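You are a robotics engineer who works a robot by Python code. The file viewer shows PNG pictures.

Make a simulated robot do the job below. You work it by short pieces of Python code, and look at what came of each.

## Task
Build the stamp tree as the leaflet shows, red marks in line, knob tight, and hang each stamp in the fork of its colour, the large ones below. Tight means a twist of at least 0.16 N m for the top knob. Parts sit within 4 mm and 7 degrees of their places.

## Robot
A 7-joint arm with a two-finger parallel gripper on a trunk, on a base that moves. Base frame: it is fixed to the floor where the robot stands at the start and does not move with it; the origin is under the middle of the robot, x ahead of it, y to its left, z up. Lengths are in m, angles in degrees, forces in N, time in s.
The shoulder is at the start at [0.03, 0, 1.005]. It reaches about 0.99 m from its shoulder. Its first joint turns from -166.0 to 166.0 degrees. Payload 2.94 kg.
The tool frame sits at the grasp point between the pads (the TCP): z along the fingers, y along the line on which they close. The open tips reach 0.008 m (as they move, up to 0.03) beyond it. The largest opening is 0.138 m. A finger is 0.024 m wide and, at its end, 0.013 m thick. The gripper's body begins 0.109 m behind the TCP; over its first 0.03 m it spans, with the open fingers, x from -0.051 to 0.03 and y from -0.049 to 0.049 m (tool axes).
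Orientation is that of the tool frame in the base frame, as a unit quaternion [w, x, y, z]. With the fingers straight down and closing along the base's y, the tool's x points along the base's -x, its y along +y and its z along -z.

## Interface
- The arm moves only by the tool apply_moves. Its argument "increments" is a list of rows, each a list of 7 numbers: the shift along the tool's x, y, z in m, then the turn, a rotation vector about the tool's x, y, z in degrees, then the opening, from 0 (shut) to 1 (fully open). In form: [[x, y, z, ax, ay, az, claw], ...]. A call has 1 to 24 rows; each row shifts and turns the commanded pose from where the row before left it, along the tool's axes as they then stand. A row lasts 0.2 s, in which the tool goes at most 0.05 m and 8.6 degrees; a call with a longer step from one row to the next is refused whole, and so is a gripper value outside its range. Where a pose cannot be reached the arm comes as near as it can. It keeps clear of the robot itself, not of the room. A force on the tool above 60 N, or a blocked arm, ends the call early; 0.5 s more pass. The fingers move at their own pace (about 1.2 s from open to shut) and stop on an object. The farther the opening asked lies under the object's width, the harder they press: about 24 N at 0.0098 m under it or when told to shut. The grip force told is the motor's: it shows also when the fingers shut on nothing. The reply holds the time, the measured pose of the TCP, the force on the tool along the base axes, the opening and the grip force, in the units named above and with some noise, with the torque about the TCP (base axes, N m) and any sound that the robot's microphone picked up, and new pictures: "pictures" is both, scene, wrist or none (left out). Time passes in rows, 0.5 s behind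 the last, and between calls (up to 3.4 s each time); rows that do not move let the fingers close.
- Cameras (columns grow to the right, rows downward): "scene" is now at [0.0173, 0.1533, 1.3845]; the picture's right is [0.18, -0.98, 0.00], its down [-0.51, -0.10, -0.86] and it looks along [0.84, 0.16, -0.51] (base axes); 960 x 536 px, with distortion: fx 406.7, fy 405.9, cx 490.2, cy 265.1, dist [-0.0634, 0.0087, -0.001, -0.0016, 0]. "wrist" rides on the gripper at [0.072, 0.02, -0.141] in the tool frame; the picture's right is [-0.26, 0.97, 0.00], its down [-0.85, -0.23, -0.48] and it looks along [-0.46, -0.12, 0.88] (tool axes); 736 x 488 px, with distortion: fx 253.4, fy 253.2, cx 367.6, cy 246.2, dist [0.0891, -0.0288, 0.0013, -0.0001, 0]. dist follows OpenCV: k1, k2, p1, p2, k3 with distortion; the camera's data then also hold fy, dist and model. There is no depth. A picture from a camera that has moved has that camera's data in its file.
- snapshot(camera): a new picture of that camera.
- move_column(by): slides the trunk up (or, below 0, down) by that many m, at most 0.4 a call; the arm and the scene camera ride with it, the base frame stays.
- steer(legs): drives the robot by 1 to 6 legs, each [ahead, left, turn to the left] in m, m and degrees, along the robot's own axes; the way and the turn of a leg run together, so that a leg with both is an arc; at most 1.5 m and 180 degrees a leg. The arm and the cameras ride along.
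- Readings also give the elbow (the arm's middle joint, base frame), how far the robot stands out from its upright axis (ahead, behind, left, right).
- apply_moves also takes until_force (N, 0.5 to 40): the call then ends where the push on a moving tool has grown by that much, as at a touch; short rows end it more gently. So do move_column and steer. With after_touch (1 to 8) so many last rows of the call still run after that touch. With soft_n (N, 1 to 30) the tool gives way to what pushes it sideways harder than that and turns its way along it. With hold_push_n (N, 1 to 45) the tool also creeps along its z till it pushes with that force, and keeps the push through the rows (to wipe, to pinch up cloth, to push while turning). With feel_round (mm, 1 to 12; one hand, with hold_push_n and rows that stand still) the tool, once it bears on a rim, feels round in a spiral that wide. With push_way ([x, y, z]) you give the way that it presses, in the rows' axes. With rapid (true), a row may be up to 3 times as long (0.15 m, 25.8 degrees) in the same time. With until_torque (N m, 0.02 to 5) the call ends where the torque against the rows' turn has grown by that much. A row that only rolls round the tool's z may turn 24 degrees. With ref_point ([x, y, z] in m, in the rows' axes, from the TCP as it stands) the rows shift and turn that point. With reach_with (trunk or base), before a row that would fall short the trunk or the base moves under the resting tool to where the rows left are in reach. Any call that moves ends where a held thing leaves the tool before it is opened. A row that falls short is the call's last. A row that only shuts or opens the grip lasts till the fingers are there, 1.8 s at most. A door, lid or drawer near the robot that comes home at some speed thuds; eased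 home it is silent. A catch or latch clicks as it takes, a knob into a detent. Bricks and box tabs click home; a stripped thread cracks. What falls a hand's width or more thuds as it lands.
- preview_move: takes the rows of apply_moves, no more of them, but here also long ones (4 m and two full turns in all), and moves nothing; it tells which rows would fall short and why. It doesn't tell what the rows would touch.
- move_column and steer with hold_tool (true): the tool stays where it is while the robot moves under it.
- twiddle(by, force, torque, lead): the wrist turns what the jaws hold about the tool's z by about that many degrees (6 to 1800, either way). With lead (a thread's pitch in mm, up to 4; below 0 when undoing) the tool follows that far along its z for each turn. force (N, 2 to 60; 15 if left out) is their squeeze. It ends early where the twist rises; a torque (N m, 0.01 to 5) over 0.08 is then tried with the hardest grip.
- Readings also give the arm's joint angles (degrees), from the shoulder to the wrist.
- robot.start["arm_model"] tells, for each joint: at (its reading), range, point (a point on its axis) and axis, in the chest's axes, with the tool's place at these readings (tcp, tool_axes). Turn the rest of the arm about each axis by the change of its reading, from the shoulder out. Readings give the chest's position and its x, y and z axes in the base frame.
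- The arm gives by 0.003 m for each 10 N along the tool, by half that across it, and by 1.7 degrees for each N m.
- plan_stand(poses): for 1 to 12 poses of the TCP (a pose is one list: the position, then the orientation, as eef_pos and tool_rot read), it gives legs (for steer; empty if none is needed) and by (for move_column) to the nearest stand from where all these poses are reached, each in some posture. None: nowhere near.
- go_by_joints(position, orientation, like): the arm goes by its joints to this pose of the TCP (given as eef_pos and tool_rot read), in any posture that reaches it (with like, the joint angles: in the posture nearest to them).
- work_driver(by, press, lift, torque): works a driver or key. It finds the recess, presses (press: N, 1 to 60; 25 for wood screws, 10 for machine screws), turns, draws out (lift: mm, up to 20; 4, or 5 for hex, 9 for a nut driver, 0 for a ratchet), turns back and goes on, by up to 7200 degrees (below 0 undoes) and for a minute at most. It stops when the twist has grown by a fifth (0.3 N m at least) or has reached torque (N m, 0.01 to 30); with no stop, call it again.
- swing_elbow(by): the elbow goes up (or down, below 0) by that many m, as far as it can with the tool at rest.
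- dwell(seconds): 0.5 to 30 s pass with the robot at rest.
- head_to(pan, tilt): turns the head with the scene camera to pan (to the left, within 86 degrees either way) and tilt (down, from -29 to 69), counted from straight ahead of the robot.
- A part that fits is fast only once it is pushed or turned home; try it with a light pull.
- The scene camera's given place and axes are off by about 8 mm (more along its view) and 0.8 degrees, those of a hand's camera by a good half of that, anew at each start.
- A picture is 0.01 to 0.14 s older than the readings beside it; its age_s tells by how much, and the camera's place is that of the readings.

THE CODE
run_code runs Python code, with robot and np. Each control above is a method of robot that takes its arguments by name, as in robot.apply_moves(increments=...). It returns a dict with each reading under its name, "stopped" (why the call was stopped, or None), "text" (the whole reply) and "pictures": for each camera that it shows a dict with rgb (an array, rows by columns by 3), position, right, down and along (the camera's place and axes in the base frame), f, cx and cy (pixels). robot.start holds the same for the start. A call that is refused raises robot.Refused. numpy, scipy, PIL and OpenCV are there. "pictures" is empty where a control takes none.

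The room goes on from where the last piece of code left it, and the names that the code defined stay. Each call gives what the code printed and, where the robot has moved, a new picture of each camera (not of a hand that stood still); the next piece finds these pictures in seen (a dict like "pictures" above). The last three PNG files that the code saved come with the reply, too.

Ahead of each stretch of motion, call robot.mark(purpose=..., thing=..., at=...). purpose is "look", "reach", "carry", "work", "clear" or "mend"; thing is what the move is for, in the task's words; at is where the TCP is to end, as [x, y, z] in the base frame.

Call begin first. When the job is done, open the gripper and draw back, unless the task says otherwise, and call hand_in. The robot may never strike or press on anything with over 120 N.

Request:
begin()

```text
The code runs in /workdir/runs/start0.
t: 0.0
eef_pos: [0.3194, 0.2893, 1.2189]
tool_rot: [0.0, 0.0, 1.0, 0.0]
ft_force: [-0.1, -0.2, -0.5]
ft_torque: [-0.06, 0.01, -0.02]
opening: 0.1381
grasp_force: 0.0
joint angles: [-40.5, 8.3, 5.4, 64.8, -0.8, 106.9, 45.6]
elbow: [0.0918, 0.0565, 1.3571]
trunk travel left (down, up): [-0.225, 0.229]
robot x, y, heading: [0.0001, -0.0036, 0.2]
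stands out: [0.372, 0.283, 0.383, 0.283]
chest position: [-0.0007, 0.0002, 1.0048]
chest axes: [[1.0, 0.0, 0.0], [0.0, 1.0, 0.0], [0.0, 0.0, 1.0]]
head pan, tilt: [10.7, 31.0]
at 0 s; pictures: scene, wrist
```

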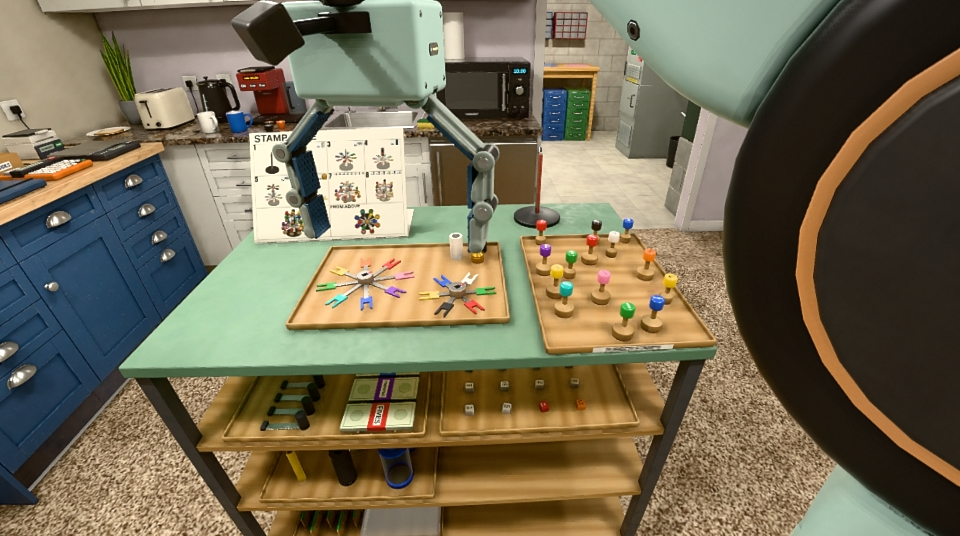

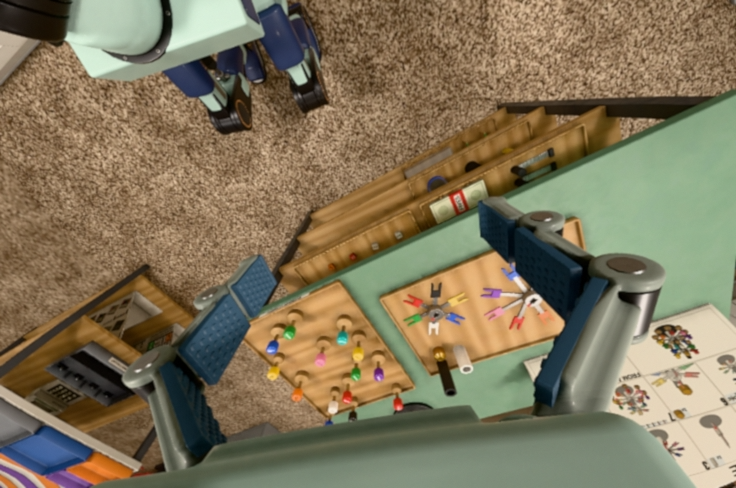

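```python
import pprint, cv2, os
from PIL import Image
s=robot.start
for k,v in s.items():
    if k!='pictures': print(k, ':', v)
for c,p in s['pictures'].items():
    print(c,{k:(v if k!='rgb' else v.shape) for k,v in p.items()})
print(os.getcwd(), os.listdir('.'))
def crop(p,box,scale,name):
    rgb=p['rgb'] if isinstance(p,dict) else p
    x0,y0,x1,y1=box
    im=cv2.resize(rgb[y0:y1,x0:x1],None,fx=scale,fy=scale,interpolation=cv2.INTER_CUBIC)
    Image.fromarray(im).save(name)
P=s['pictures']['scene']
crop(P,(240,115,430,250),6,'a.png')
crop(P,(280,200,520,340),5,'b.png')
crop(P,(500,130,730,360),4,'c.png')
```

```text
stopped : None
text : t: 0.0
eef_pos: [0.3194, 0.2893, 1.2189]
tool_rot: [0.0, 0.0, 1.0, 0.0]
ft_force: [-0.1, -0.2, -0.5]
ft_torque: [-0.06, 0.01, -0.02]
opening: 0.1381
grasp_force: 0.0
joint angles: [-40.5, 8.3, 5.4, 64.8, -0.8, 106.9, 45.6]
elbow: [0.0918, 0.0565, 1.3571]
trunk travel left (down, up): [-0.225, 0.229]
robot x, y, heading: [0.0001, -0.0036, 0.2]
stands out: [0.372, 0.283, 0.383, 0.283]
chest position: [-0.0007, 0.0002, 1.0048]
chest axes: [[1.0, 0.0, 0.0], [0.0, 1.0, 0.0], [0.0, 0.0, 1.0]]
head pan, tilt: [10.7, 31.0]
t : 0.0
eef_pos : [0.3194, 0.2893, 1.2189]
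tool_rot : [0.0, 0.0, 1.0, 0.0]
ft_force : [-0.1, -0.2, -0.5]
ft_torque : [-0.06, 0.01, -0.02]
opening : 0.1381
grasp_force : 0.0
joint angles : [-40.5, 8.3, 5.4, 64.8, -0.8, 106.9, 45.6]
elbow : [0.0918, 0.0565, 1.3571]
trunk travel left (down, up) : [-0.225, 0.229]
robot x, y, heading : [0.0001, -0.0036, 0.2]
stands out : [0.372, 0.283, 0.383, 0.283]
chest position : [-0.0007, 0.0002, 1.0048]
chest axes : [[1.0, 0.0, 0.0], [0.0, 1.0, 0.0], [0.0, 0.0, 1.0]]
head pan, tilt : [10.7, 31.0]
arm_model : {'at': [-40.55, 8.32, 5.4, 64.78, -0.82, 106.93, 45.64], 'range': [[-164.0, 164.0], [-84.0, 118.0], [-147.0, 147.0], [2.0, 147.0], [-164.0, 164.0], [-115.0, 115.0], [-172.0, 172.0]], 'point': [[0.03, 0.0, -0.14], [0.03, 0.0, 0.0], [0.0419, 0.0102, 0.1069], [0.0931, 0.0582, 0.3513], [0.1614, 0.1274, 0.4166], [0.3205, 0.2902, 0.4859], [0.3205, 0.2902, 0.4159]], 'axis': [[0.0, 0.0, -1.0], [-0.6501, 0.7599, 0.0], [0.1099, 0.094, 0.9895], [-0.7179, 0.696, 0.0136], [0.6687, 0.6841, 0.2913], [-0.7151, 0.6991, 0.0], [0.0, 0.0, -1.0]], 'slides': [False, False, False, False, False, False, False], 'tcp': [0.3205, 0.2902, 0.214], 'tool_axes': [[-1.0, -0.0001, 0.0], [-0.0001, 1.0, 0.0], [0.0, 0.0, -1.0]]}
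scene {'position': array([0.0173, 0.1533, 1.3845]), 'right': array([ 0.1848, -0.9828,  0.    ]), 'down': array([-0.5059, -0.0951, -0.8573]), 'along': array([ 0.8426,  0.1585, -0.5147]), 'f': 406.7, 'cx': 490.2, 'cy': 265.1, 'fy': 405.9, 'dist': array([-0.0634,  0.0087, -0.001 , -0.0016,  0.    ]), 'model': 'radial', 'age_s': 0.032, 'rgb': (536, 960, 3)}
wrist {'position': array([0.2498, 0.3091, 1.3615]), 'right': array([ 0.2617,  0.9651, -0.0013]), 'down': array([ 0.8492, -0.2296,  0.4755]), 'along': array([ 0.4586, -0.1255, -0.8797]), 'f': 253.4, 'cx': 367.6, 'cy': 246.2, 'fy': 253.2, 'dist': array([ 0.0891, -0.0288,  0.0013, -0.0001,  0.    ]), 'model': 'radial', 'age_s': 0.023, 'rgb': (488, 736, 3)}
/workdir/runs/start0 ['now.json', '.link', '.new', '.mark', '.shown', 'printed.txt', 'pics']
at 0 s; pictures: a.png, b.png, c.png
```

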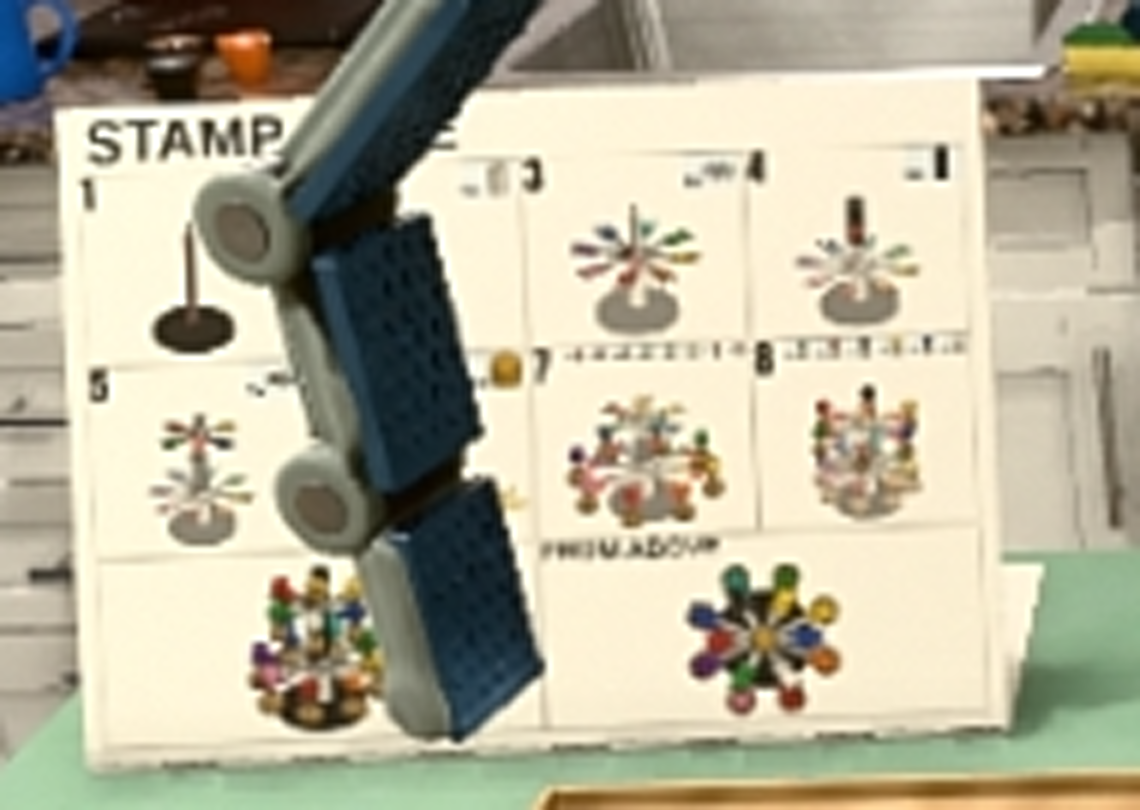

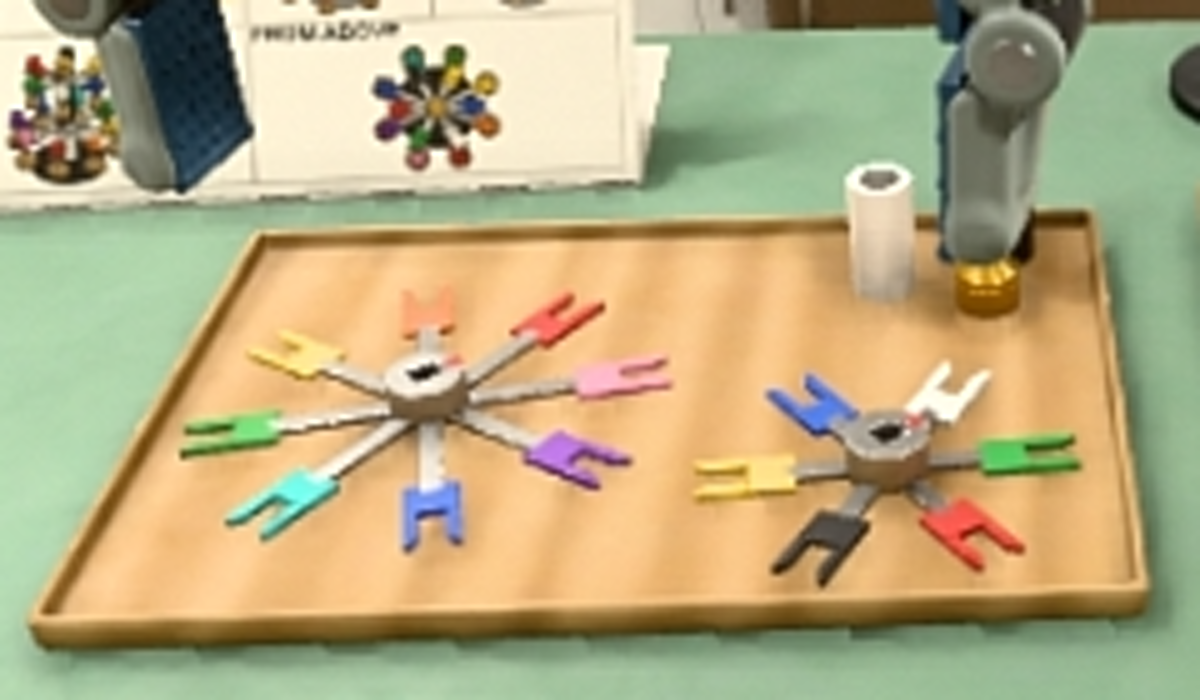

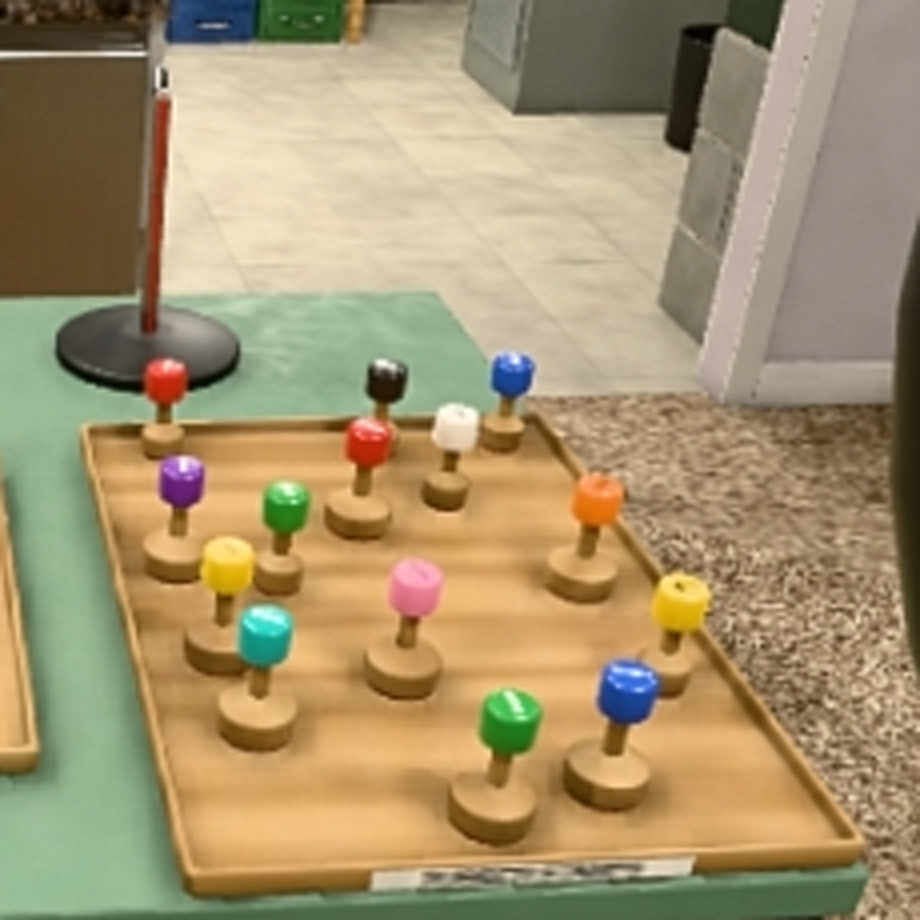

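```python
from scipy.spatial.transform import Rotation as Rot
from scipy.optimize import least_squares
np.set_printoptions(precision=4,suppress=True,linewidth=160)
def Kof(p): return np.array([[p['f'],0,p['cx']],[0,p['fy'],p['cy']],[0,0,1.]])
def Rof(p):
    R=np.array([p['right'],p['down'],p['along']]).T
    u,_,vt=np.linalg.svd(R); return u@vt
def ray(p,uv):
    n=cv2.undistortPointsIter(np.array(uv,float).reshape(-1,1,2),Kof(p),np.array(p['dist'],float),None,None,(cv2.TERM_CRITERIA_COUNT|cv2.TERM_CRITERIA_EPS,50,1e-10)).reshape(-1,2)
    d=np.c_[n,np.ones(len(n))]@Rof(p).T
    d/=np.linalg.norm(d,axis=1)[:,None]
    return d[0] if np.ndim(uv)==1 else d
def proj(p,X):
    Xc=(np.array(X,float).reshape(-1,3)-p['position'])@Rof(p)
    uv,_=cv2.projectPoints(Xc,np.zeros(3),np.zeros(3),Kof(p),np.array(p['dist'],float))
    uv=uv.reshape(-1,2)
    return uv[0] if np.ndim(X)==1 else uv
def onz(p,uv,z):
    d=ray(p,uv); o=np.array(p['position'])
    if d.ndim==1: return o+d*(z-o[2])/d[2]
    return o+d*((z-o[2])/d[:,2])[:,None]
def tri(obs):
    A=np.zeros((3,3));b=np.zeros(3)
    for p,uv in obs:
        d=ray(p,uv);M=np.eye(3)-np.outer(d,d);A+=M;b+=M@p['position']
    X=np.linalg.solve(A,b)
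    return X,[np.round(proj(p,X)-uv,1) for p,uv in obs]
def avg(cam,n=6):
    ps=[robot.snapshot(camera=cam)['pictures'][cam] for i in range(n)]
    p=dict(ps[-1]); p['rgb']=np.mean([q['rgb'].astype(float) for q in ps],0).round().astype(np.uint8)
    p['position']=np.mean([q['position'] for q in ps],0)
    for k in ['right','down','along']: p[k]=np.mean([q[k] for q in ps],0)
    return p
def cropg(p,box,scale,name,pts=None,step=10,gamma=1.0):
    rgb=p['rgb'] if isinstance(p,dict) else p
    x0,y0,x1,y1=[int(v) for v in box]
    x0=max(x0,0);y0=max(y0,0);x1=min(x1,rgb.shape[1]);y1=min(y1,rgb.shape[0])
    im=cv2.resize(rgb[y0:y1,x0:x1],None,fx=scale,fy=scale,interpolation=cv2.INTER_CUBIC)
    if gamma!=1: im=(255*(im/255.)**gamma).astype(np.uint8)
    im=np.ascontiguousarray(im)
    for x in range((x0//step+1)*step,x1,step):
        X=int((x-x0+.5)*scale); cv2.line(im,(X,0),(X,8),(255,0,255),1); cv2.putText(im,str(x),(X-12,20),0,0.38,(255,0,255),1)
    for y in range((y0//step+1)*step,y1,step):
        Y=int((y-y0+.5)*scale); cv2.line(im,(0,Y),(8,Y),(255,0,255),1); cv2.putText(im,str(y),(10,Y+4),0,0.38,(255,0,255),1)
    if pts is not None:
        for q in np.array(pts).reshape(-1,2):
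            cv2.circle(im,(int(round((q[0]-x0+.5)*scale-.5)),int(round((q[1]-y0+.5)*scale-.5))),2,(0,255,255),-1)
    if name: Image.fromarray(im).save(name)
    return im
S0=avg('scene');W0=avg('wrist')
cropg(W0,(240,260,440,440),6,'a.png')
cropg(W0,(370,200,600,410),5,'b.png')
cropg(W0,(590,290,736,488),6,'c.png')
```

```text
at 0 s; pictures: a.png, b.png, c.png
```

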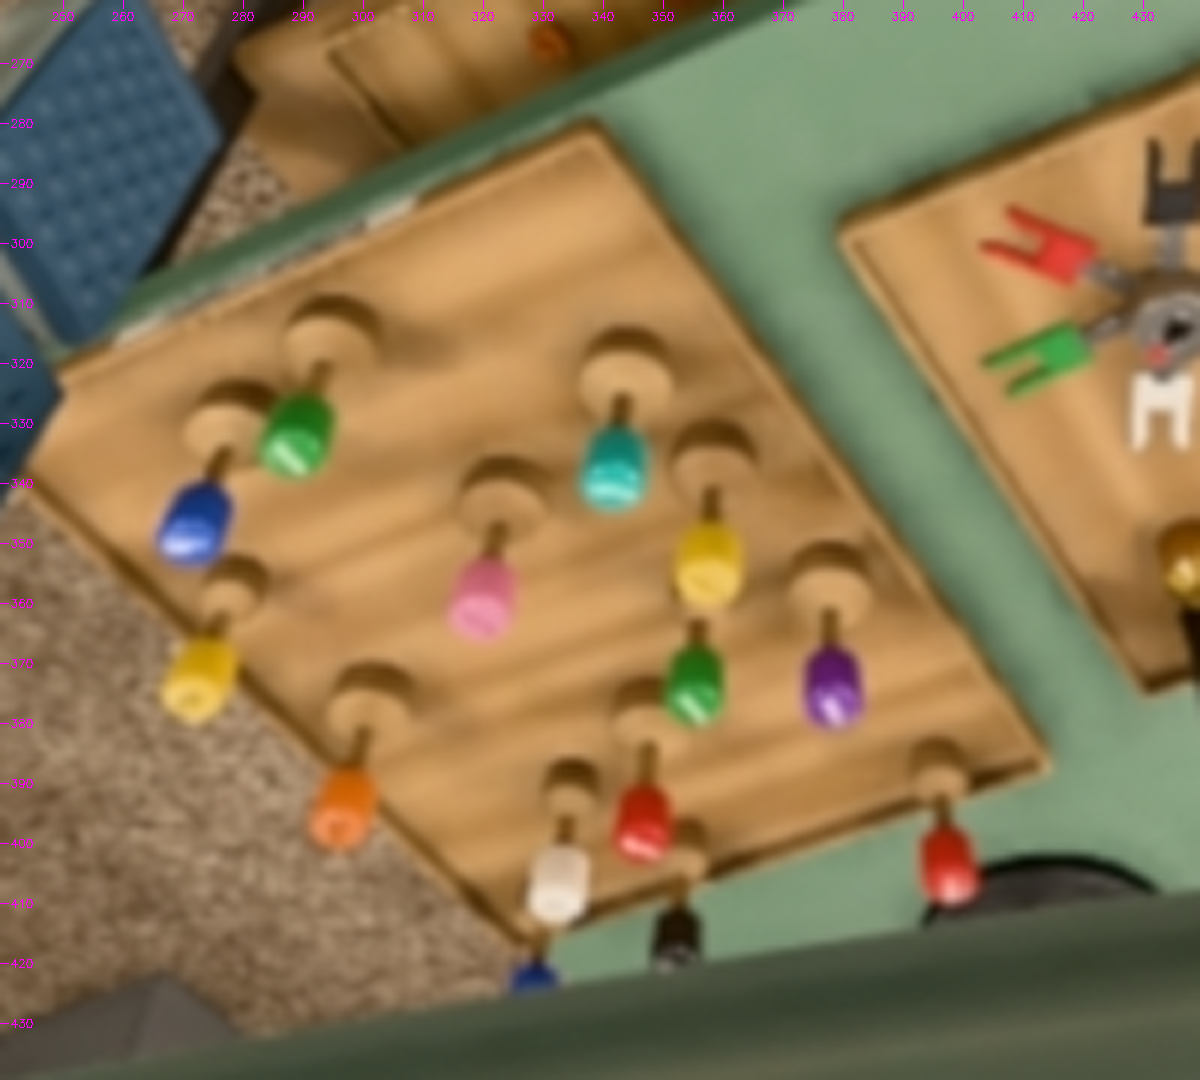

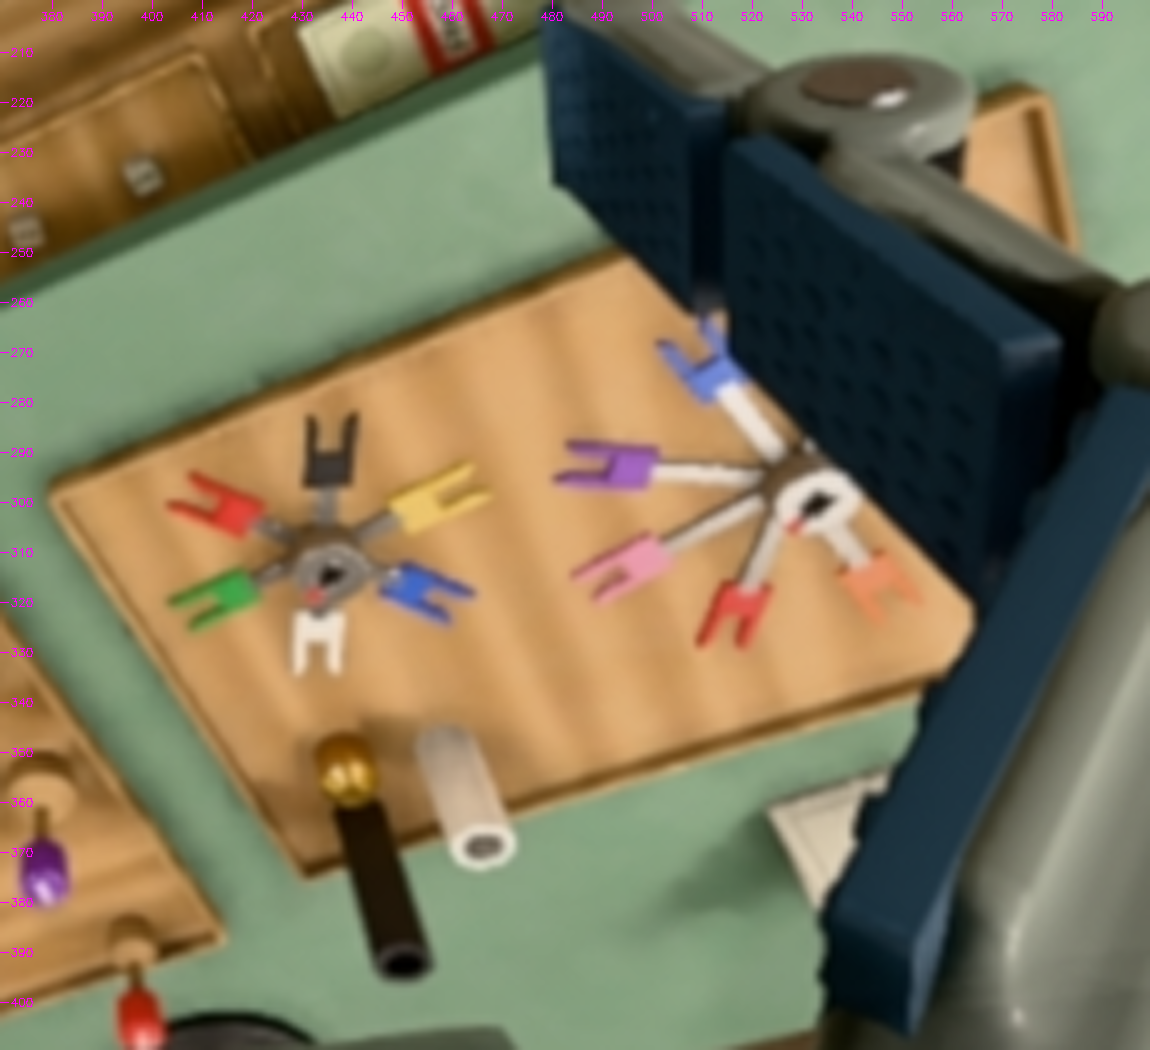

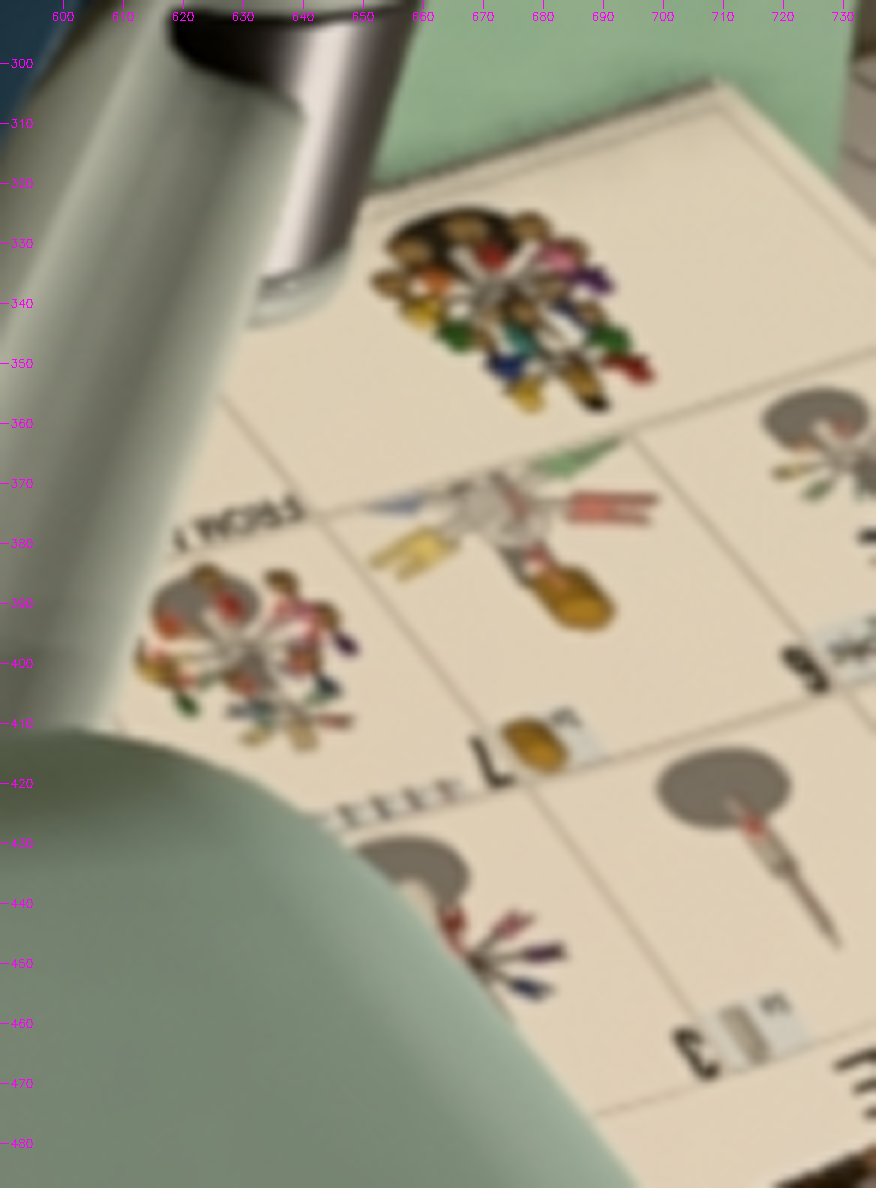

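```python
cropg(S0,(280,215,520,340),5,'a.png')
cropg(S0,(505,200,725,360),5,'b.png')
cropg(S0,(495,135,585,240),10,'c.png')
```

```text
at 0 s; pictures: a.png, b.png, c.png
```

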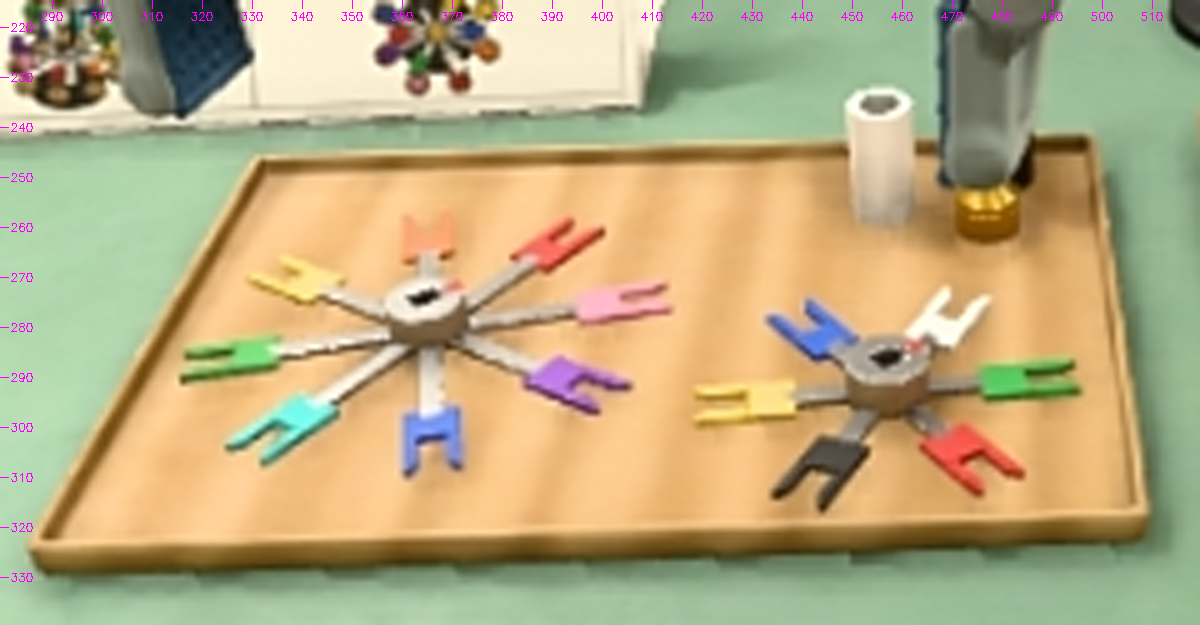

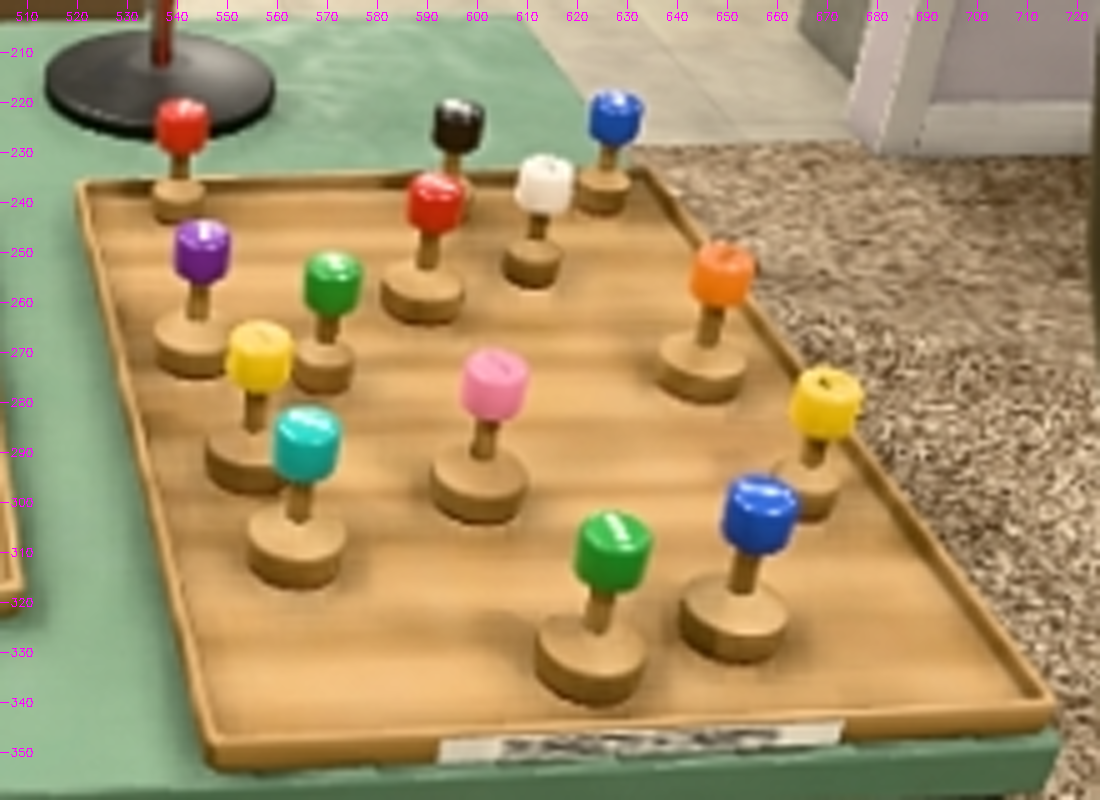

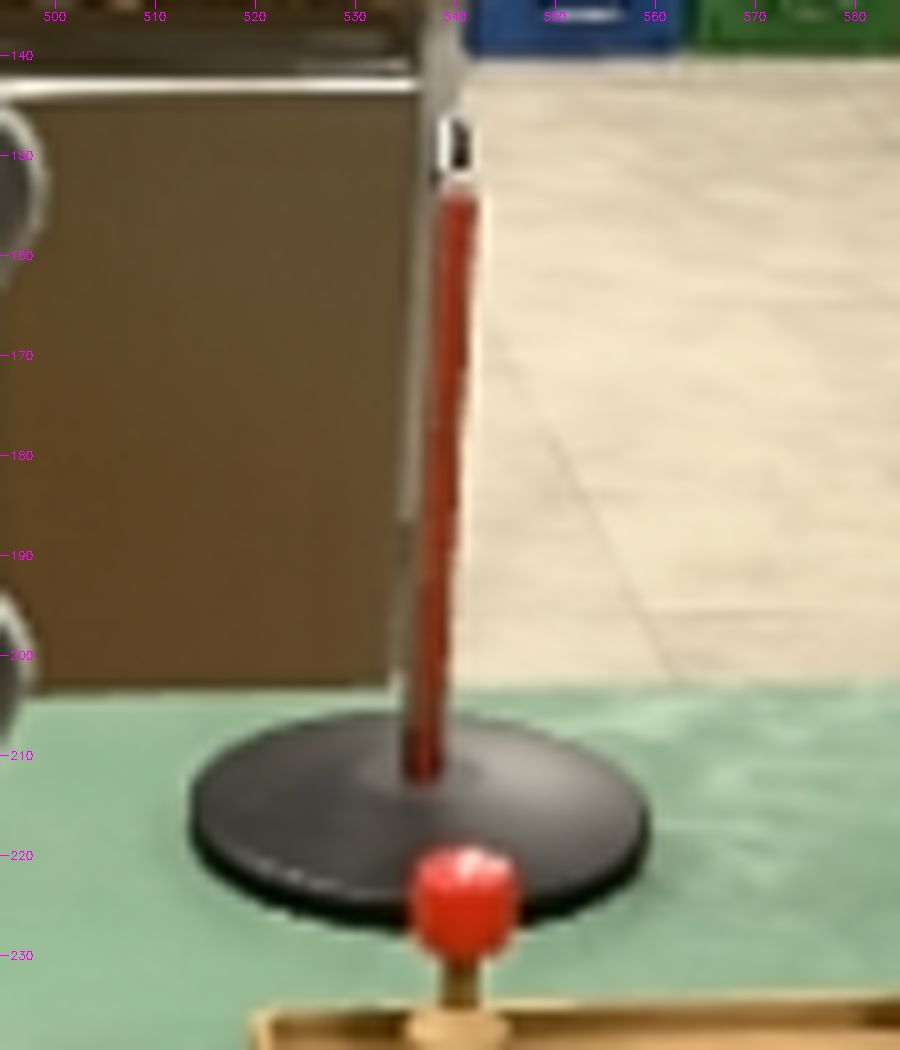

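```python
M={'trayA_nr':((508.3,316.5),(379.6,299)),'trayA_fr':((498,242),(430.8,374.5)),'trayA_nl':((286.3,323),(578,218.5)),
'trayB_nl':((546,347.5),(338,281)),'trayB_fl':((520,236),(414.5,387.5)),
'hubL':((364.5,274),(533,300.3)),'hubS':((456.7,286),(435.7,314.5)),'white':((455.5,235.3),(466.2,369)),
'teal':((565.8,284),(341.8,340.5)),'pink':((603.5,272.3),(319.7,362.5)),'greenL':((627.3,305),(288,335.5)),'blueL':((657,297.5),(271,350)),
'orange':((649.5,250.7),(296,397.5)),'purple':((545,246),(378.5,377)),'yellowS':((670,276),(271.5,376)),'redS':((541,221.3),(398.5,407))}
for k,(a,b) in M.items():
    X,r=tri([(S0,a),(W0,b)]);print(k,X,r)
```

```text
trayA_nr [0.6356 0.2334 0.8951] [array([ 0.3, -0.2]), array([ 0.2, -0.3])]
trayA_fr [0.9279 0.3052 0.8982] [array([-0.4,  0.4]), array([-0.2,  0.5])]
trayA_nl [0.5415 0.65   0.889 ] [array([ 1.7, -0.1]), array([ 1.8, -0.9])]
trayB_nl [0.5612 0.1553 0.8948] [array([ 0.3, -0.3]), array([ 0.2, -0.3])]
trayB_fl [0.9627 0.2525 0.9036] [array([-0.2,  0.2]), array([-0.1,  0.3])]
hubL [0.712  0.5645 0.9069] [array([ 1.2, -0.4]), array([ 1. , -0.8])]
hubS [0.7009 0.3519 0.9091] [array([ 0.6, -0.5]), array([ 0.4, -0.6])]
white [0.8444 0.3912 0.9528] [array([ 0.3, -0.3]), array([ 0.2, -0.4])]
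teal [0.6827 0.1306 0.9517] [array([-0.1,  0.1]), array([-0. ,  0.1])]
pink [0.7395 0.0568 0.951 ] [array([-0.3,  0.4]), array([-0.2,  0.4])]
greenL [0.6377 0.0188 0.949 ] [array([-0.1,  0.1]), array([-0.1,  0.1])]
blueL [ 0.672  -0.0383  0.9477] [array([-0.4,  0.6]), array([-0.3,  0.6])]
orange [ 0.8514 -0.0492  0.9497] [array([-0.6,  0.9]), array([-0.4,  1. ])]
purple [0.8207 0.1811 0.9561] [array([-0.3,  0.3]), array([-0.1,  0.4])]
yellowS [ 0.7613 -0.0789  0.9437] [array([-0.4,  0.6]), array([-0.3,  0.6])]
redS [0.9614 0.201  0.9499] [array([-0.4,  0.6]), array([-0.2,  0.7])]
at 0 s; pictures: none, as the robot has not moved
```

```python
zt=0.882
for k,uv in {'nl':(121,369),'nr':(716,346),'fr':(609,203),'fl?':(255,213),'far mid':(450,205.5),'left mid':(230,250)}.items(): print(k,onz(S0,uv,zt))
for k,uv in {'baseL':(513.5,217),'baseR':(559.5,217.5),'baseNear':(536,227.8)}.items(): print(k,onz(S0,uv,zt+0.004))
pb=onz(S0,(536.5,217),zt+0.004);print('post',pb)
for uv in [(536.5,212),(539.8,153.5),(540,146)]:
    d=ray(S0,uv);o=S0['position'];t=np.linalg.norm(pb[:2]-o[:2])/np.linalg.norm(d[:2]);print(o+t*d)
# plan view
def planview(p,z,x0,x1,y0,y1,res):
    xs=np.arange(x1,x0,-res);ys=np.arange(y1,y0,-res)
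    Y,X=np.meshgrid(ys,xs)
    Pw=np.c_[X.ravel(),Y.ravel(),np.full(X.size,z)]
    uv=proj(p,Pw).astype(np.float32).reshape(X.shape+(2,))
    dep=((Pw-p['position'])@Rof(p)); ok=(dep[:,2]>0.02)&(np.hypot(dep[:,0],dep[:,1])<2.0*dep[:,2])
    im=cv2.remap(p['rgb'],uv[...,0],uv[...,1],cv2.INTER_CUBIC)
    im[~ok.reshape(X.shape)]=0
    return im
im=planview(S0,zt+0.003,0.3,1.4,-0.35,0.95,0.0012)
for x in np.arange(0.4,1.4,0.1): cv2.putText(im,'%.1f'%x,(0,int((1.4-x)/0.0012)),0,0.5,(255,0,255),1)
for y in np.arange(-0.3,0.95,0.1): cv2.putText(im,'|%.1f'%y,(int((0.95-y)/0.0012),15),0,0.5,(255,0,255),1)
Image.fromarray(im).save('a.png')
im=planview(S0,0,0.2,3.2,-1.6,1.9,0.004)
for x in np.arange(0.5,3.2,0.5): cv2.putText(im,'%.1f'%x,(0,int((3.2-x)/0.004)),0,0.5,(255,0,255),1)
for y in np.arange(-1.5,1.9,0.5): cv2.putText(im,'|%.1f'%y,(int((1.9-y)/0.004),15),0,0.5,(255,0,255),1)
Image.fromarray(im).save('b.png')
im=planview(W0,0,-1,2,-2,1.5,0.004)
for x in np.arange(-1,2,0.5): cv2.putText(im,'%.1f'%x,(0,int((2-x)/0.004)),0,0.5,(255,0,255),1)
for y in np.arange(-2,1.5,0.5): cv2.putText(im,'|%.1f'%y,(int((1.5-y)/0.004),15),0,0.5,(255,0,255),1)
Image.fromarray(im).save('c.png')
```

```text
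nl [0.3731 0.8742 0.882 ]
nr [ 0.632  -0.1531  0.882 ]
fr [1.2975 0.0006 0.882 ]
fl? [1.015  1.0892 0.882 ]
far mid [1.1791 0.5019 0.882 ]
left mid [0.7888 0.992  0.882 ]
baseL [1.1194 0.2901 0.886 ]
baseR [1.1417 0.1552 0.886 ]
baseNear [1.0581 0.2177 0.886 ]
post [1.1323 0.2229 0.886 ]
[1.1322 0.2238 0.9021]
[1.1322 0.2244 1.0764]
[1.1322 0.225  1.097 ]
at 0 s; pictures: a.png, b.png, c.png
```

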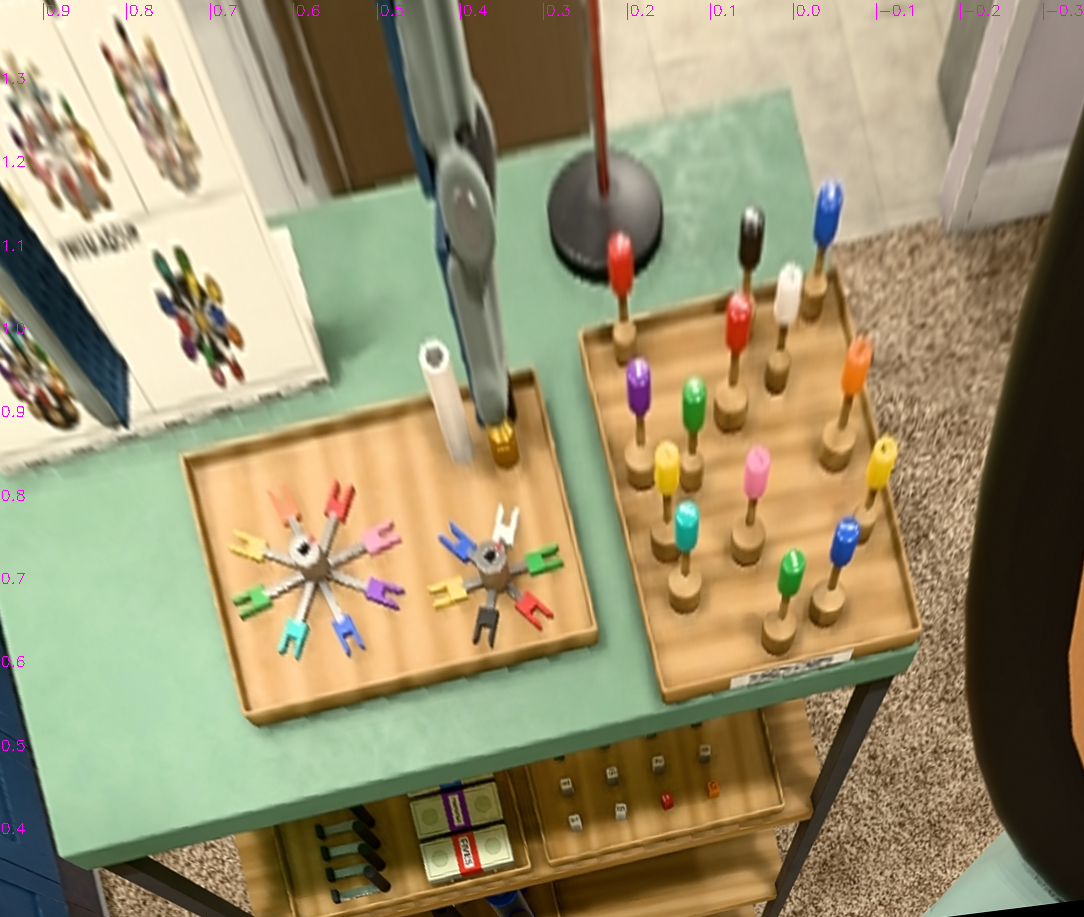

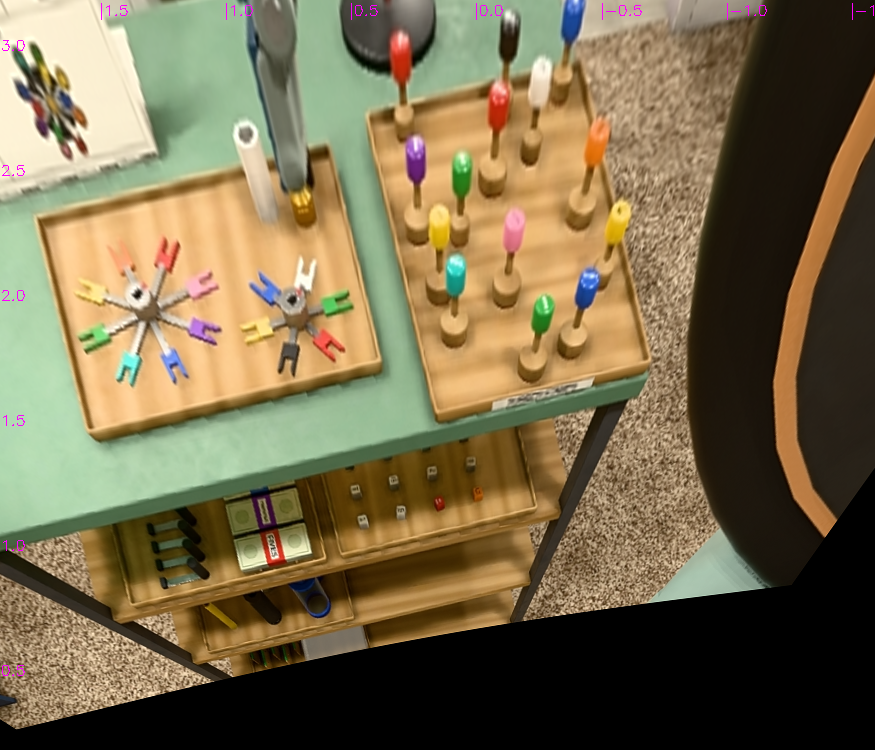

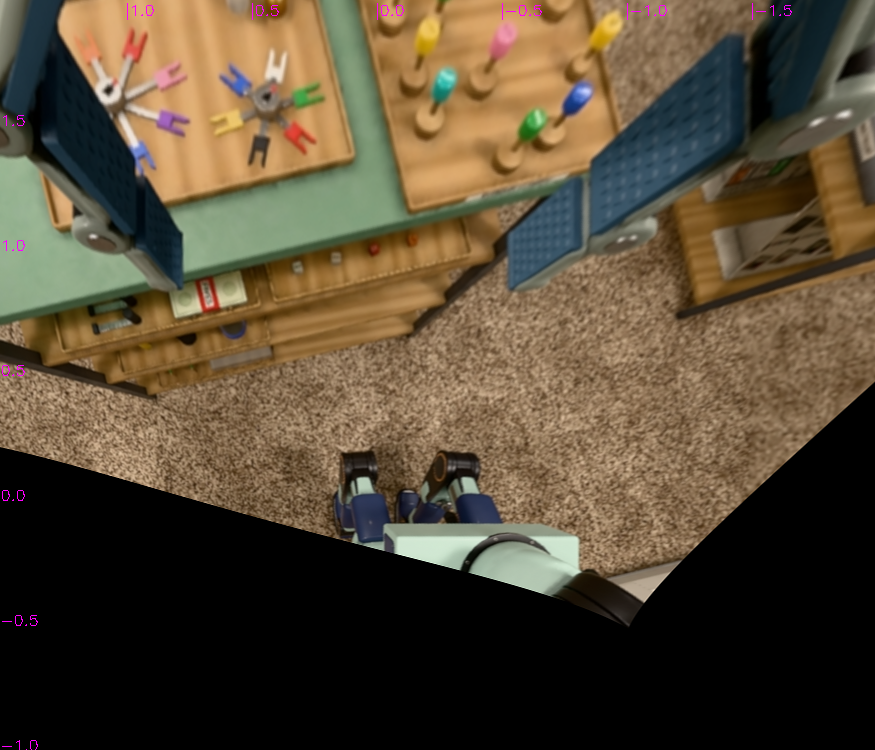

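```python
rs=[robot.snapshot(camera='wrist') for i in range(8)]
print(rs[0].keys()); print(rs[0]['text'])
print(np.array([r['pictures']['wrist']['position'] for r in rs]))
print(np.array([r['pictures']['wrist']['along'] for r in rs]))
cropg(S0,(220,0,520,270),4,'a.png',step=20)
cropg(S0,(100,330,740,536),2,'b.png',step=40)
cropg(W0,(40,0,736,310),2,'c.png',step=40,gamma=0.7)
```

```text
dict_keys(['stopped', 'text', 'taken', 'pictures'])
taken
[[0.2498 0.3091 1.3615]
 [0.2498 0.3091 1.3615]
 [0.2498 0.3091 1.3615]
 [0.2498 0.3091 1.3615]
 [0.2498 0.3091 1.3615]
 [0.2498 0.3091 1.3615]
 [0.2498 0.3091 1.3615]
 [0.2498 0.3091 1.3615]]
[[ 0.4586 -0.1255 -0.8797]
 [ 0.4586 -0.1255 -0.8797]
 [ 0.4586 -0.1255 -0.8797]
 [ 0.4586 -0.1255 -0.8797]
 [ 0.4586 -0.1255 -0.8797]
 [ 0.4586 -0.1255 -0.8797]
 [ 0.4586 -0.1255 -0.8797]
 [ 0.4586 -0.1255 -0.8797]]
at 0 s; pictures: a.png, b.png, c.png
```

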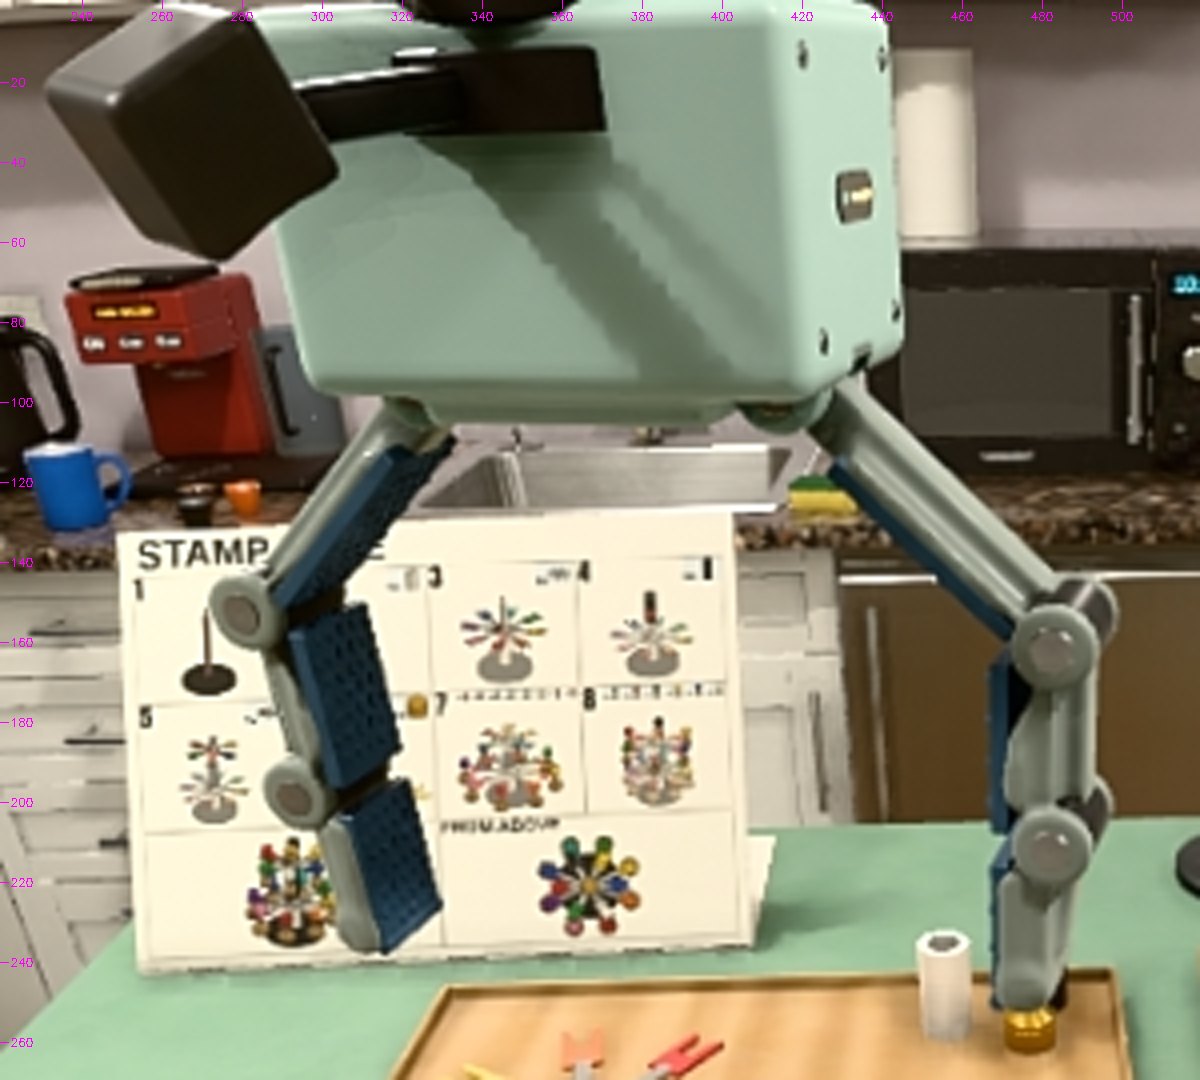

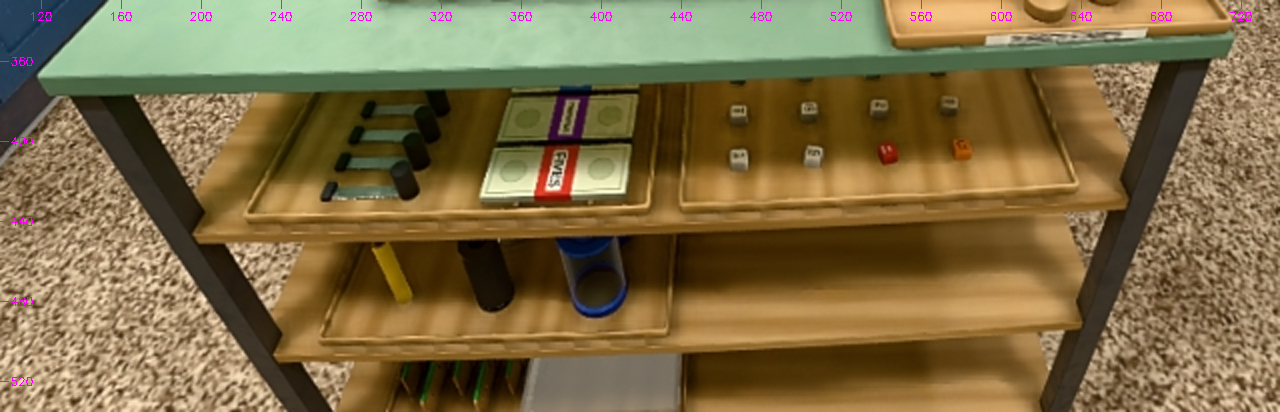

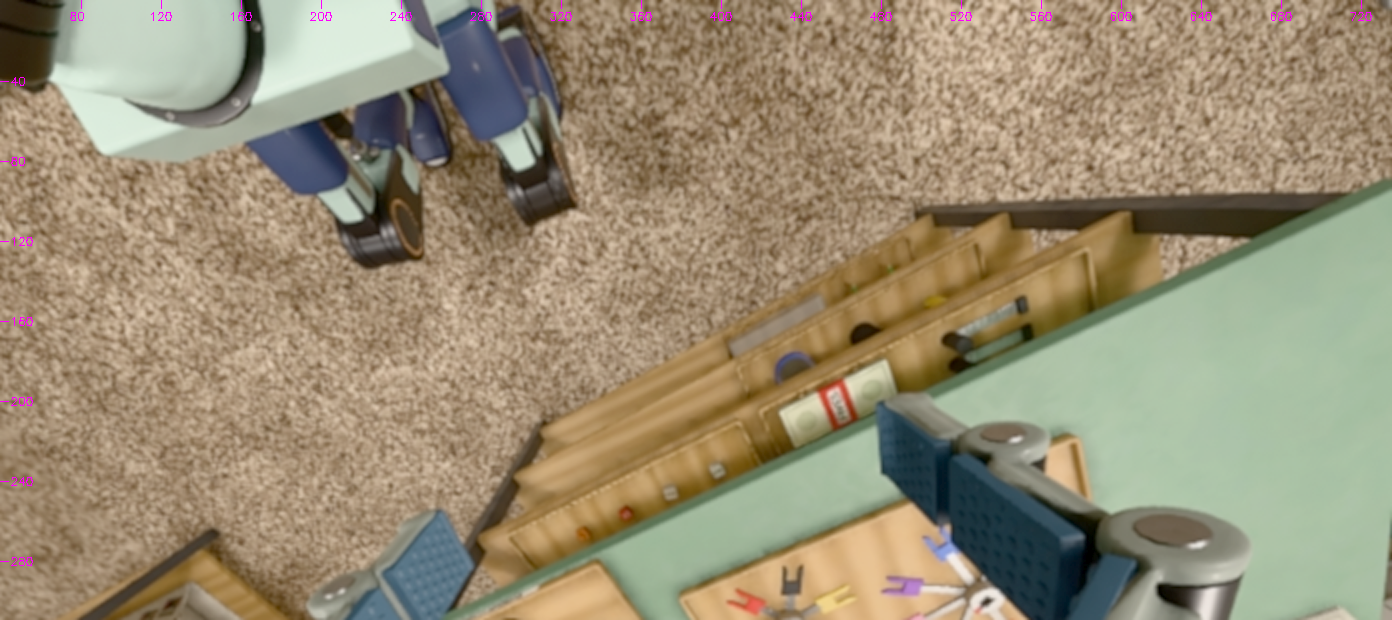

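```python
NR=np.array([0.632,-0.153]); TH=np.radians(14.1)
U=np.array([np.cos(TH),np.sin(TH)]); V=np.array([-np.sin(TH),np.cos(TH)])
def tb(d,l): return NR+d*U+l*V
def bt(p): q=np.array(p)[:2]-NR; return np.array([q@U,q@V])
def leg(cur,goal):
    th=np.radians(goal[2]-cur[2]); h=np.radians(cur[2])+th/2
    D=np.array(goal[:2])-np.array(cur[:2])
    a=np.array([[np.cos(h),np.sin(h)],[-np.sin(h),np.cos(h)]])@D
    if abs(th)>1e-6: a=a/(np.sin(th/2)/(th/2))
    return [float(a[0]),float(a[1]),float(np.degrees(th))]
views={'S0':S0,'W0':W0}
S0['cam']='scene';W0['cam']='wrist'
g=tb(-0.32,0.33); L=leg([0,0,0],[g[0],g[1],14.1]); print(g,L)
robot.mark(purpose='reach',thing='white spacer',at=[0.844,0.391,0.95])
r=robot.steer(legs=[L]); print(r['text'])
S1=avg('scene');W1=avg('wrist');views.update(S1=S1,W1=W1)
r=robot.move_column(by=0.2,hold_tool=True); print(r['text'])
S2=avg('scene');W2=avg('wrist');views.update(S2=S2,W2=W2)
Image.fromarray(S1['rgb']).save('a.png')
```

```text
[0.2412 0.0891] [0.2509927436528358, 0.058966304403438224, 14.1]
t: 2.1
eef_pos: [0.487, 0.4521, 1.2188]
tool_rot: [0.0, -0.123, 0.992, 0.0]
ft_force: [-0.5, 0.4, -0.4]
ft_torque: [-0.02, 0.0, 0.0]
opening: 0.1381
grasp_force: 0.2
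joint angles: [-40.5, 8.3, 5.4, 64.8, -0.8, 106.9, 45.6]
elbow: [0.3248, 0.1701, 1.3571]
trunk travel left (down, up): [-0.225, 0.229]
robot x, y, heading: [0.247, 0.0918, 14.3]
stands out: [0.372, 0.283, 0.383, 0.283]
chest position: [0.247, 0.0929, 1.0046]
chest axes: [[0.9693, 0.2457, -0.0001], [-0.2457, 0.9693, 0.0], [0.0001, 0.0, 1.0]]
head pan, tilt: [10.7, 31.0]
t: 5.5
eef_pos: [0.4876, 0.4534, 1.2175]
tool_rot: [0.0, -0.123, 0.992, 0.0]
ft_force: [0.4, 0.7, 0.0]
ft_torque: [0.0, 0.0, 0.0]
opening: 0.1381
grasp_force: 0.0
joint angles: [-39.7, 5.1, 5.6, 101.6, -0.5, 73.3, 45.4]
elbow: [0.3109, 0.1555, 1.5589]
trunk travel left (down, up): [-0.425, 0.029]
robot x, y, heading: [0.247, 0.0904, 14.0]
stands out: [0.372, 0.283, 0.383, 0.283]
chest position: [0.2481, 0.0923, 1.2025]
chest axes: [[0.9693, 0.2459, 0.0], [-0.2459, 0.9693, 0.0], [0.0, 0.0, 1.0]]
head pan, tilt: [10.7, 31.0]
at 6 s; pictures: scene, wrist, a.png
```

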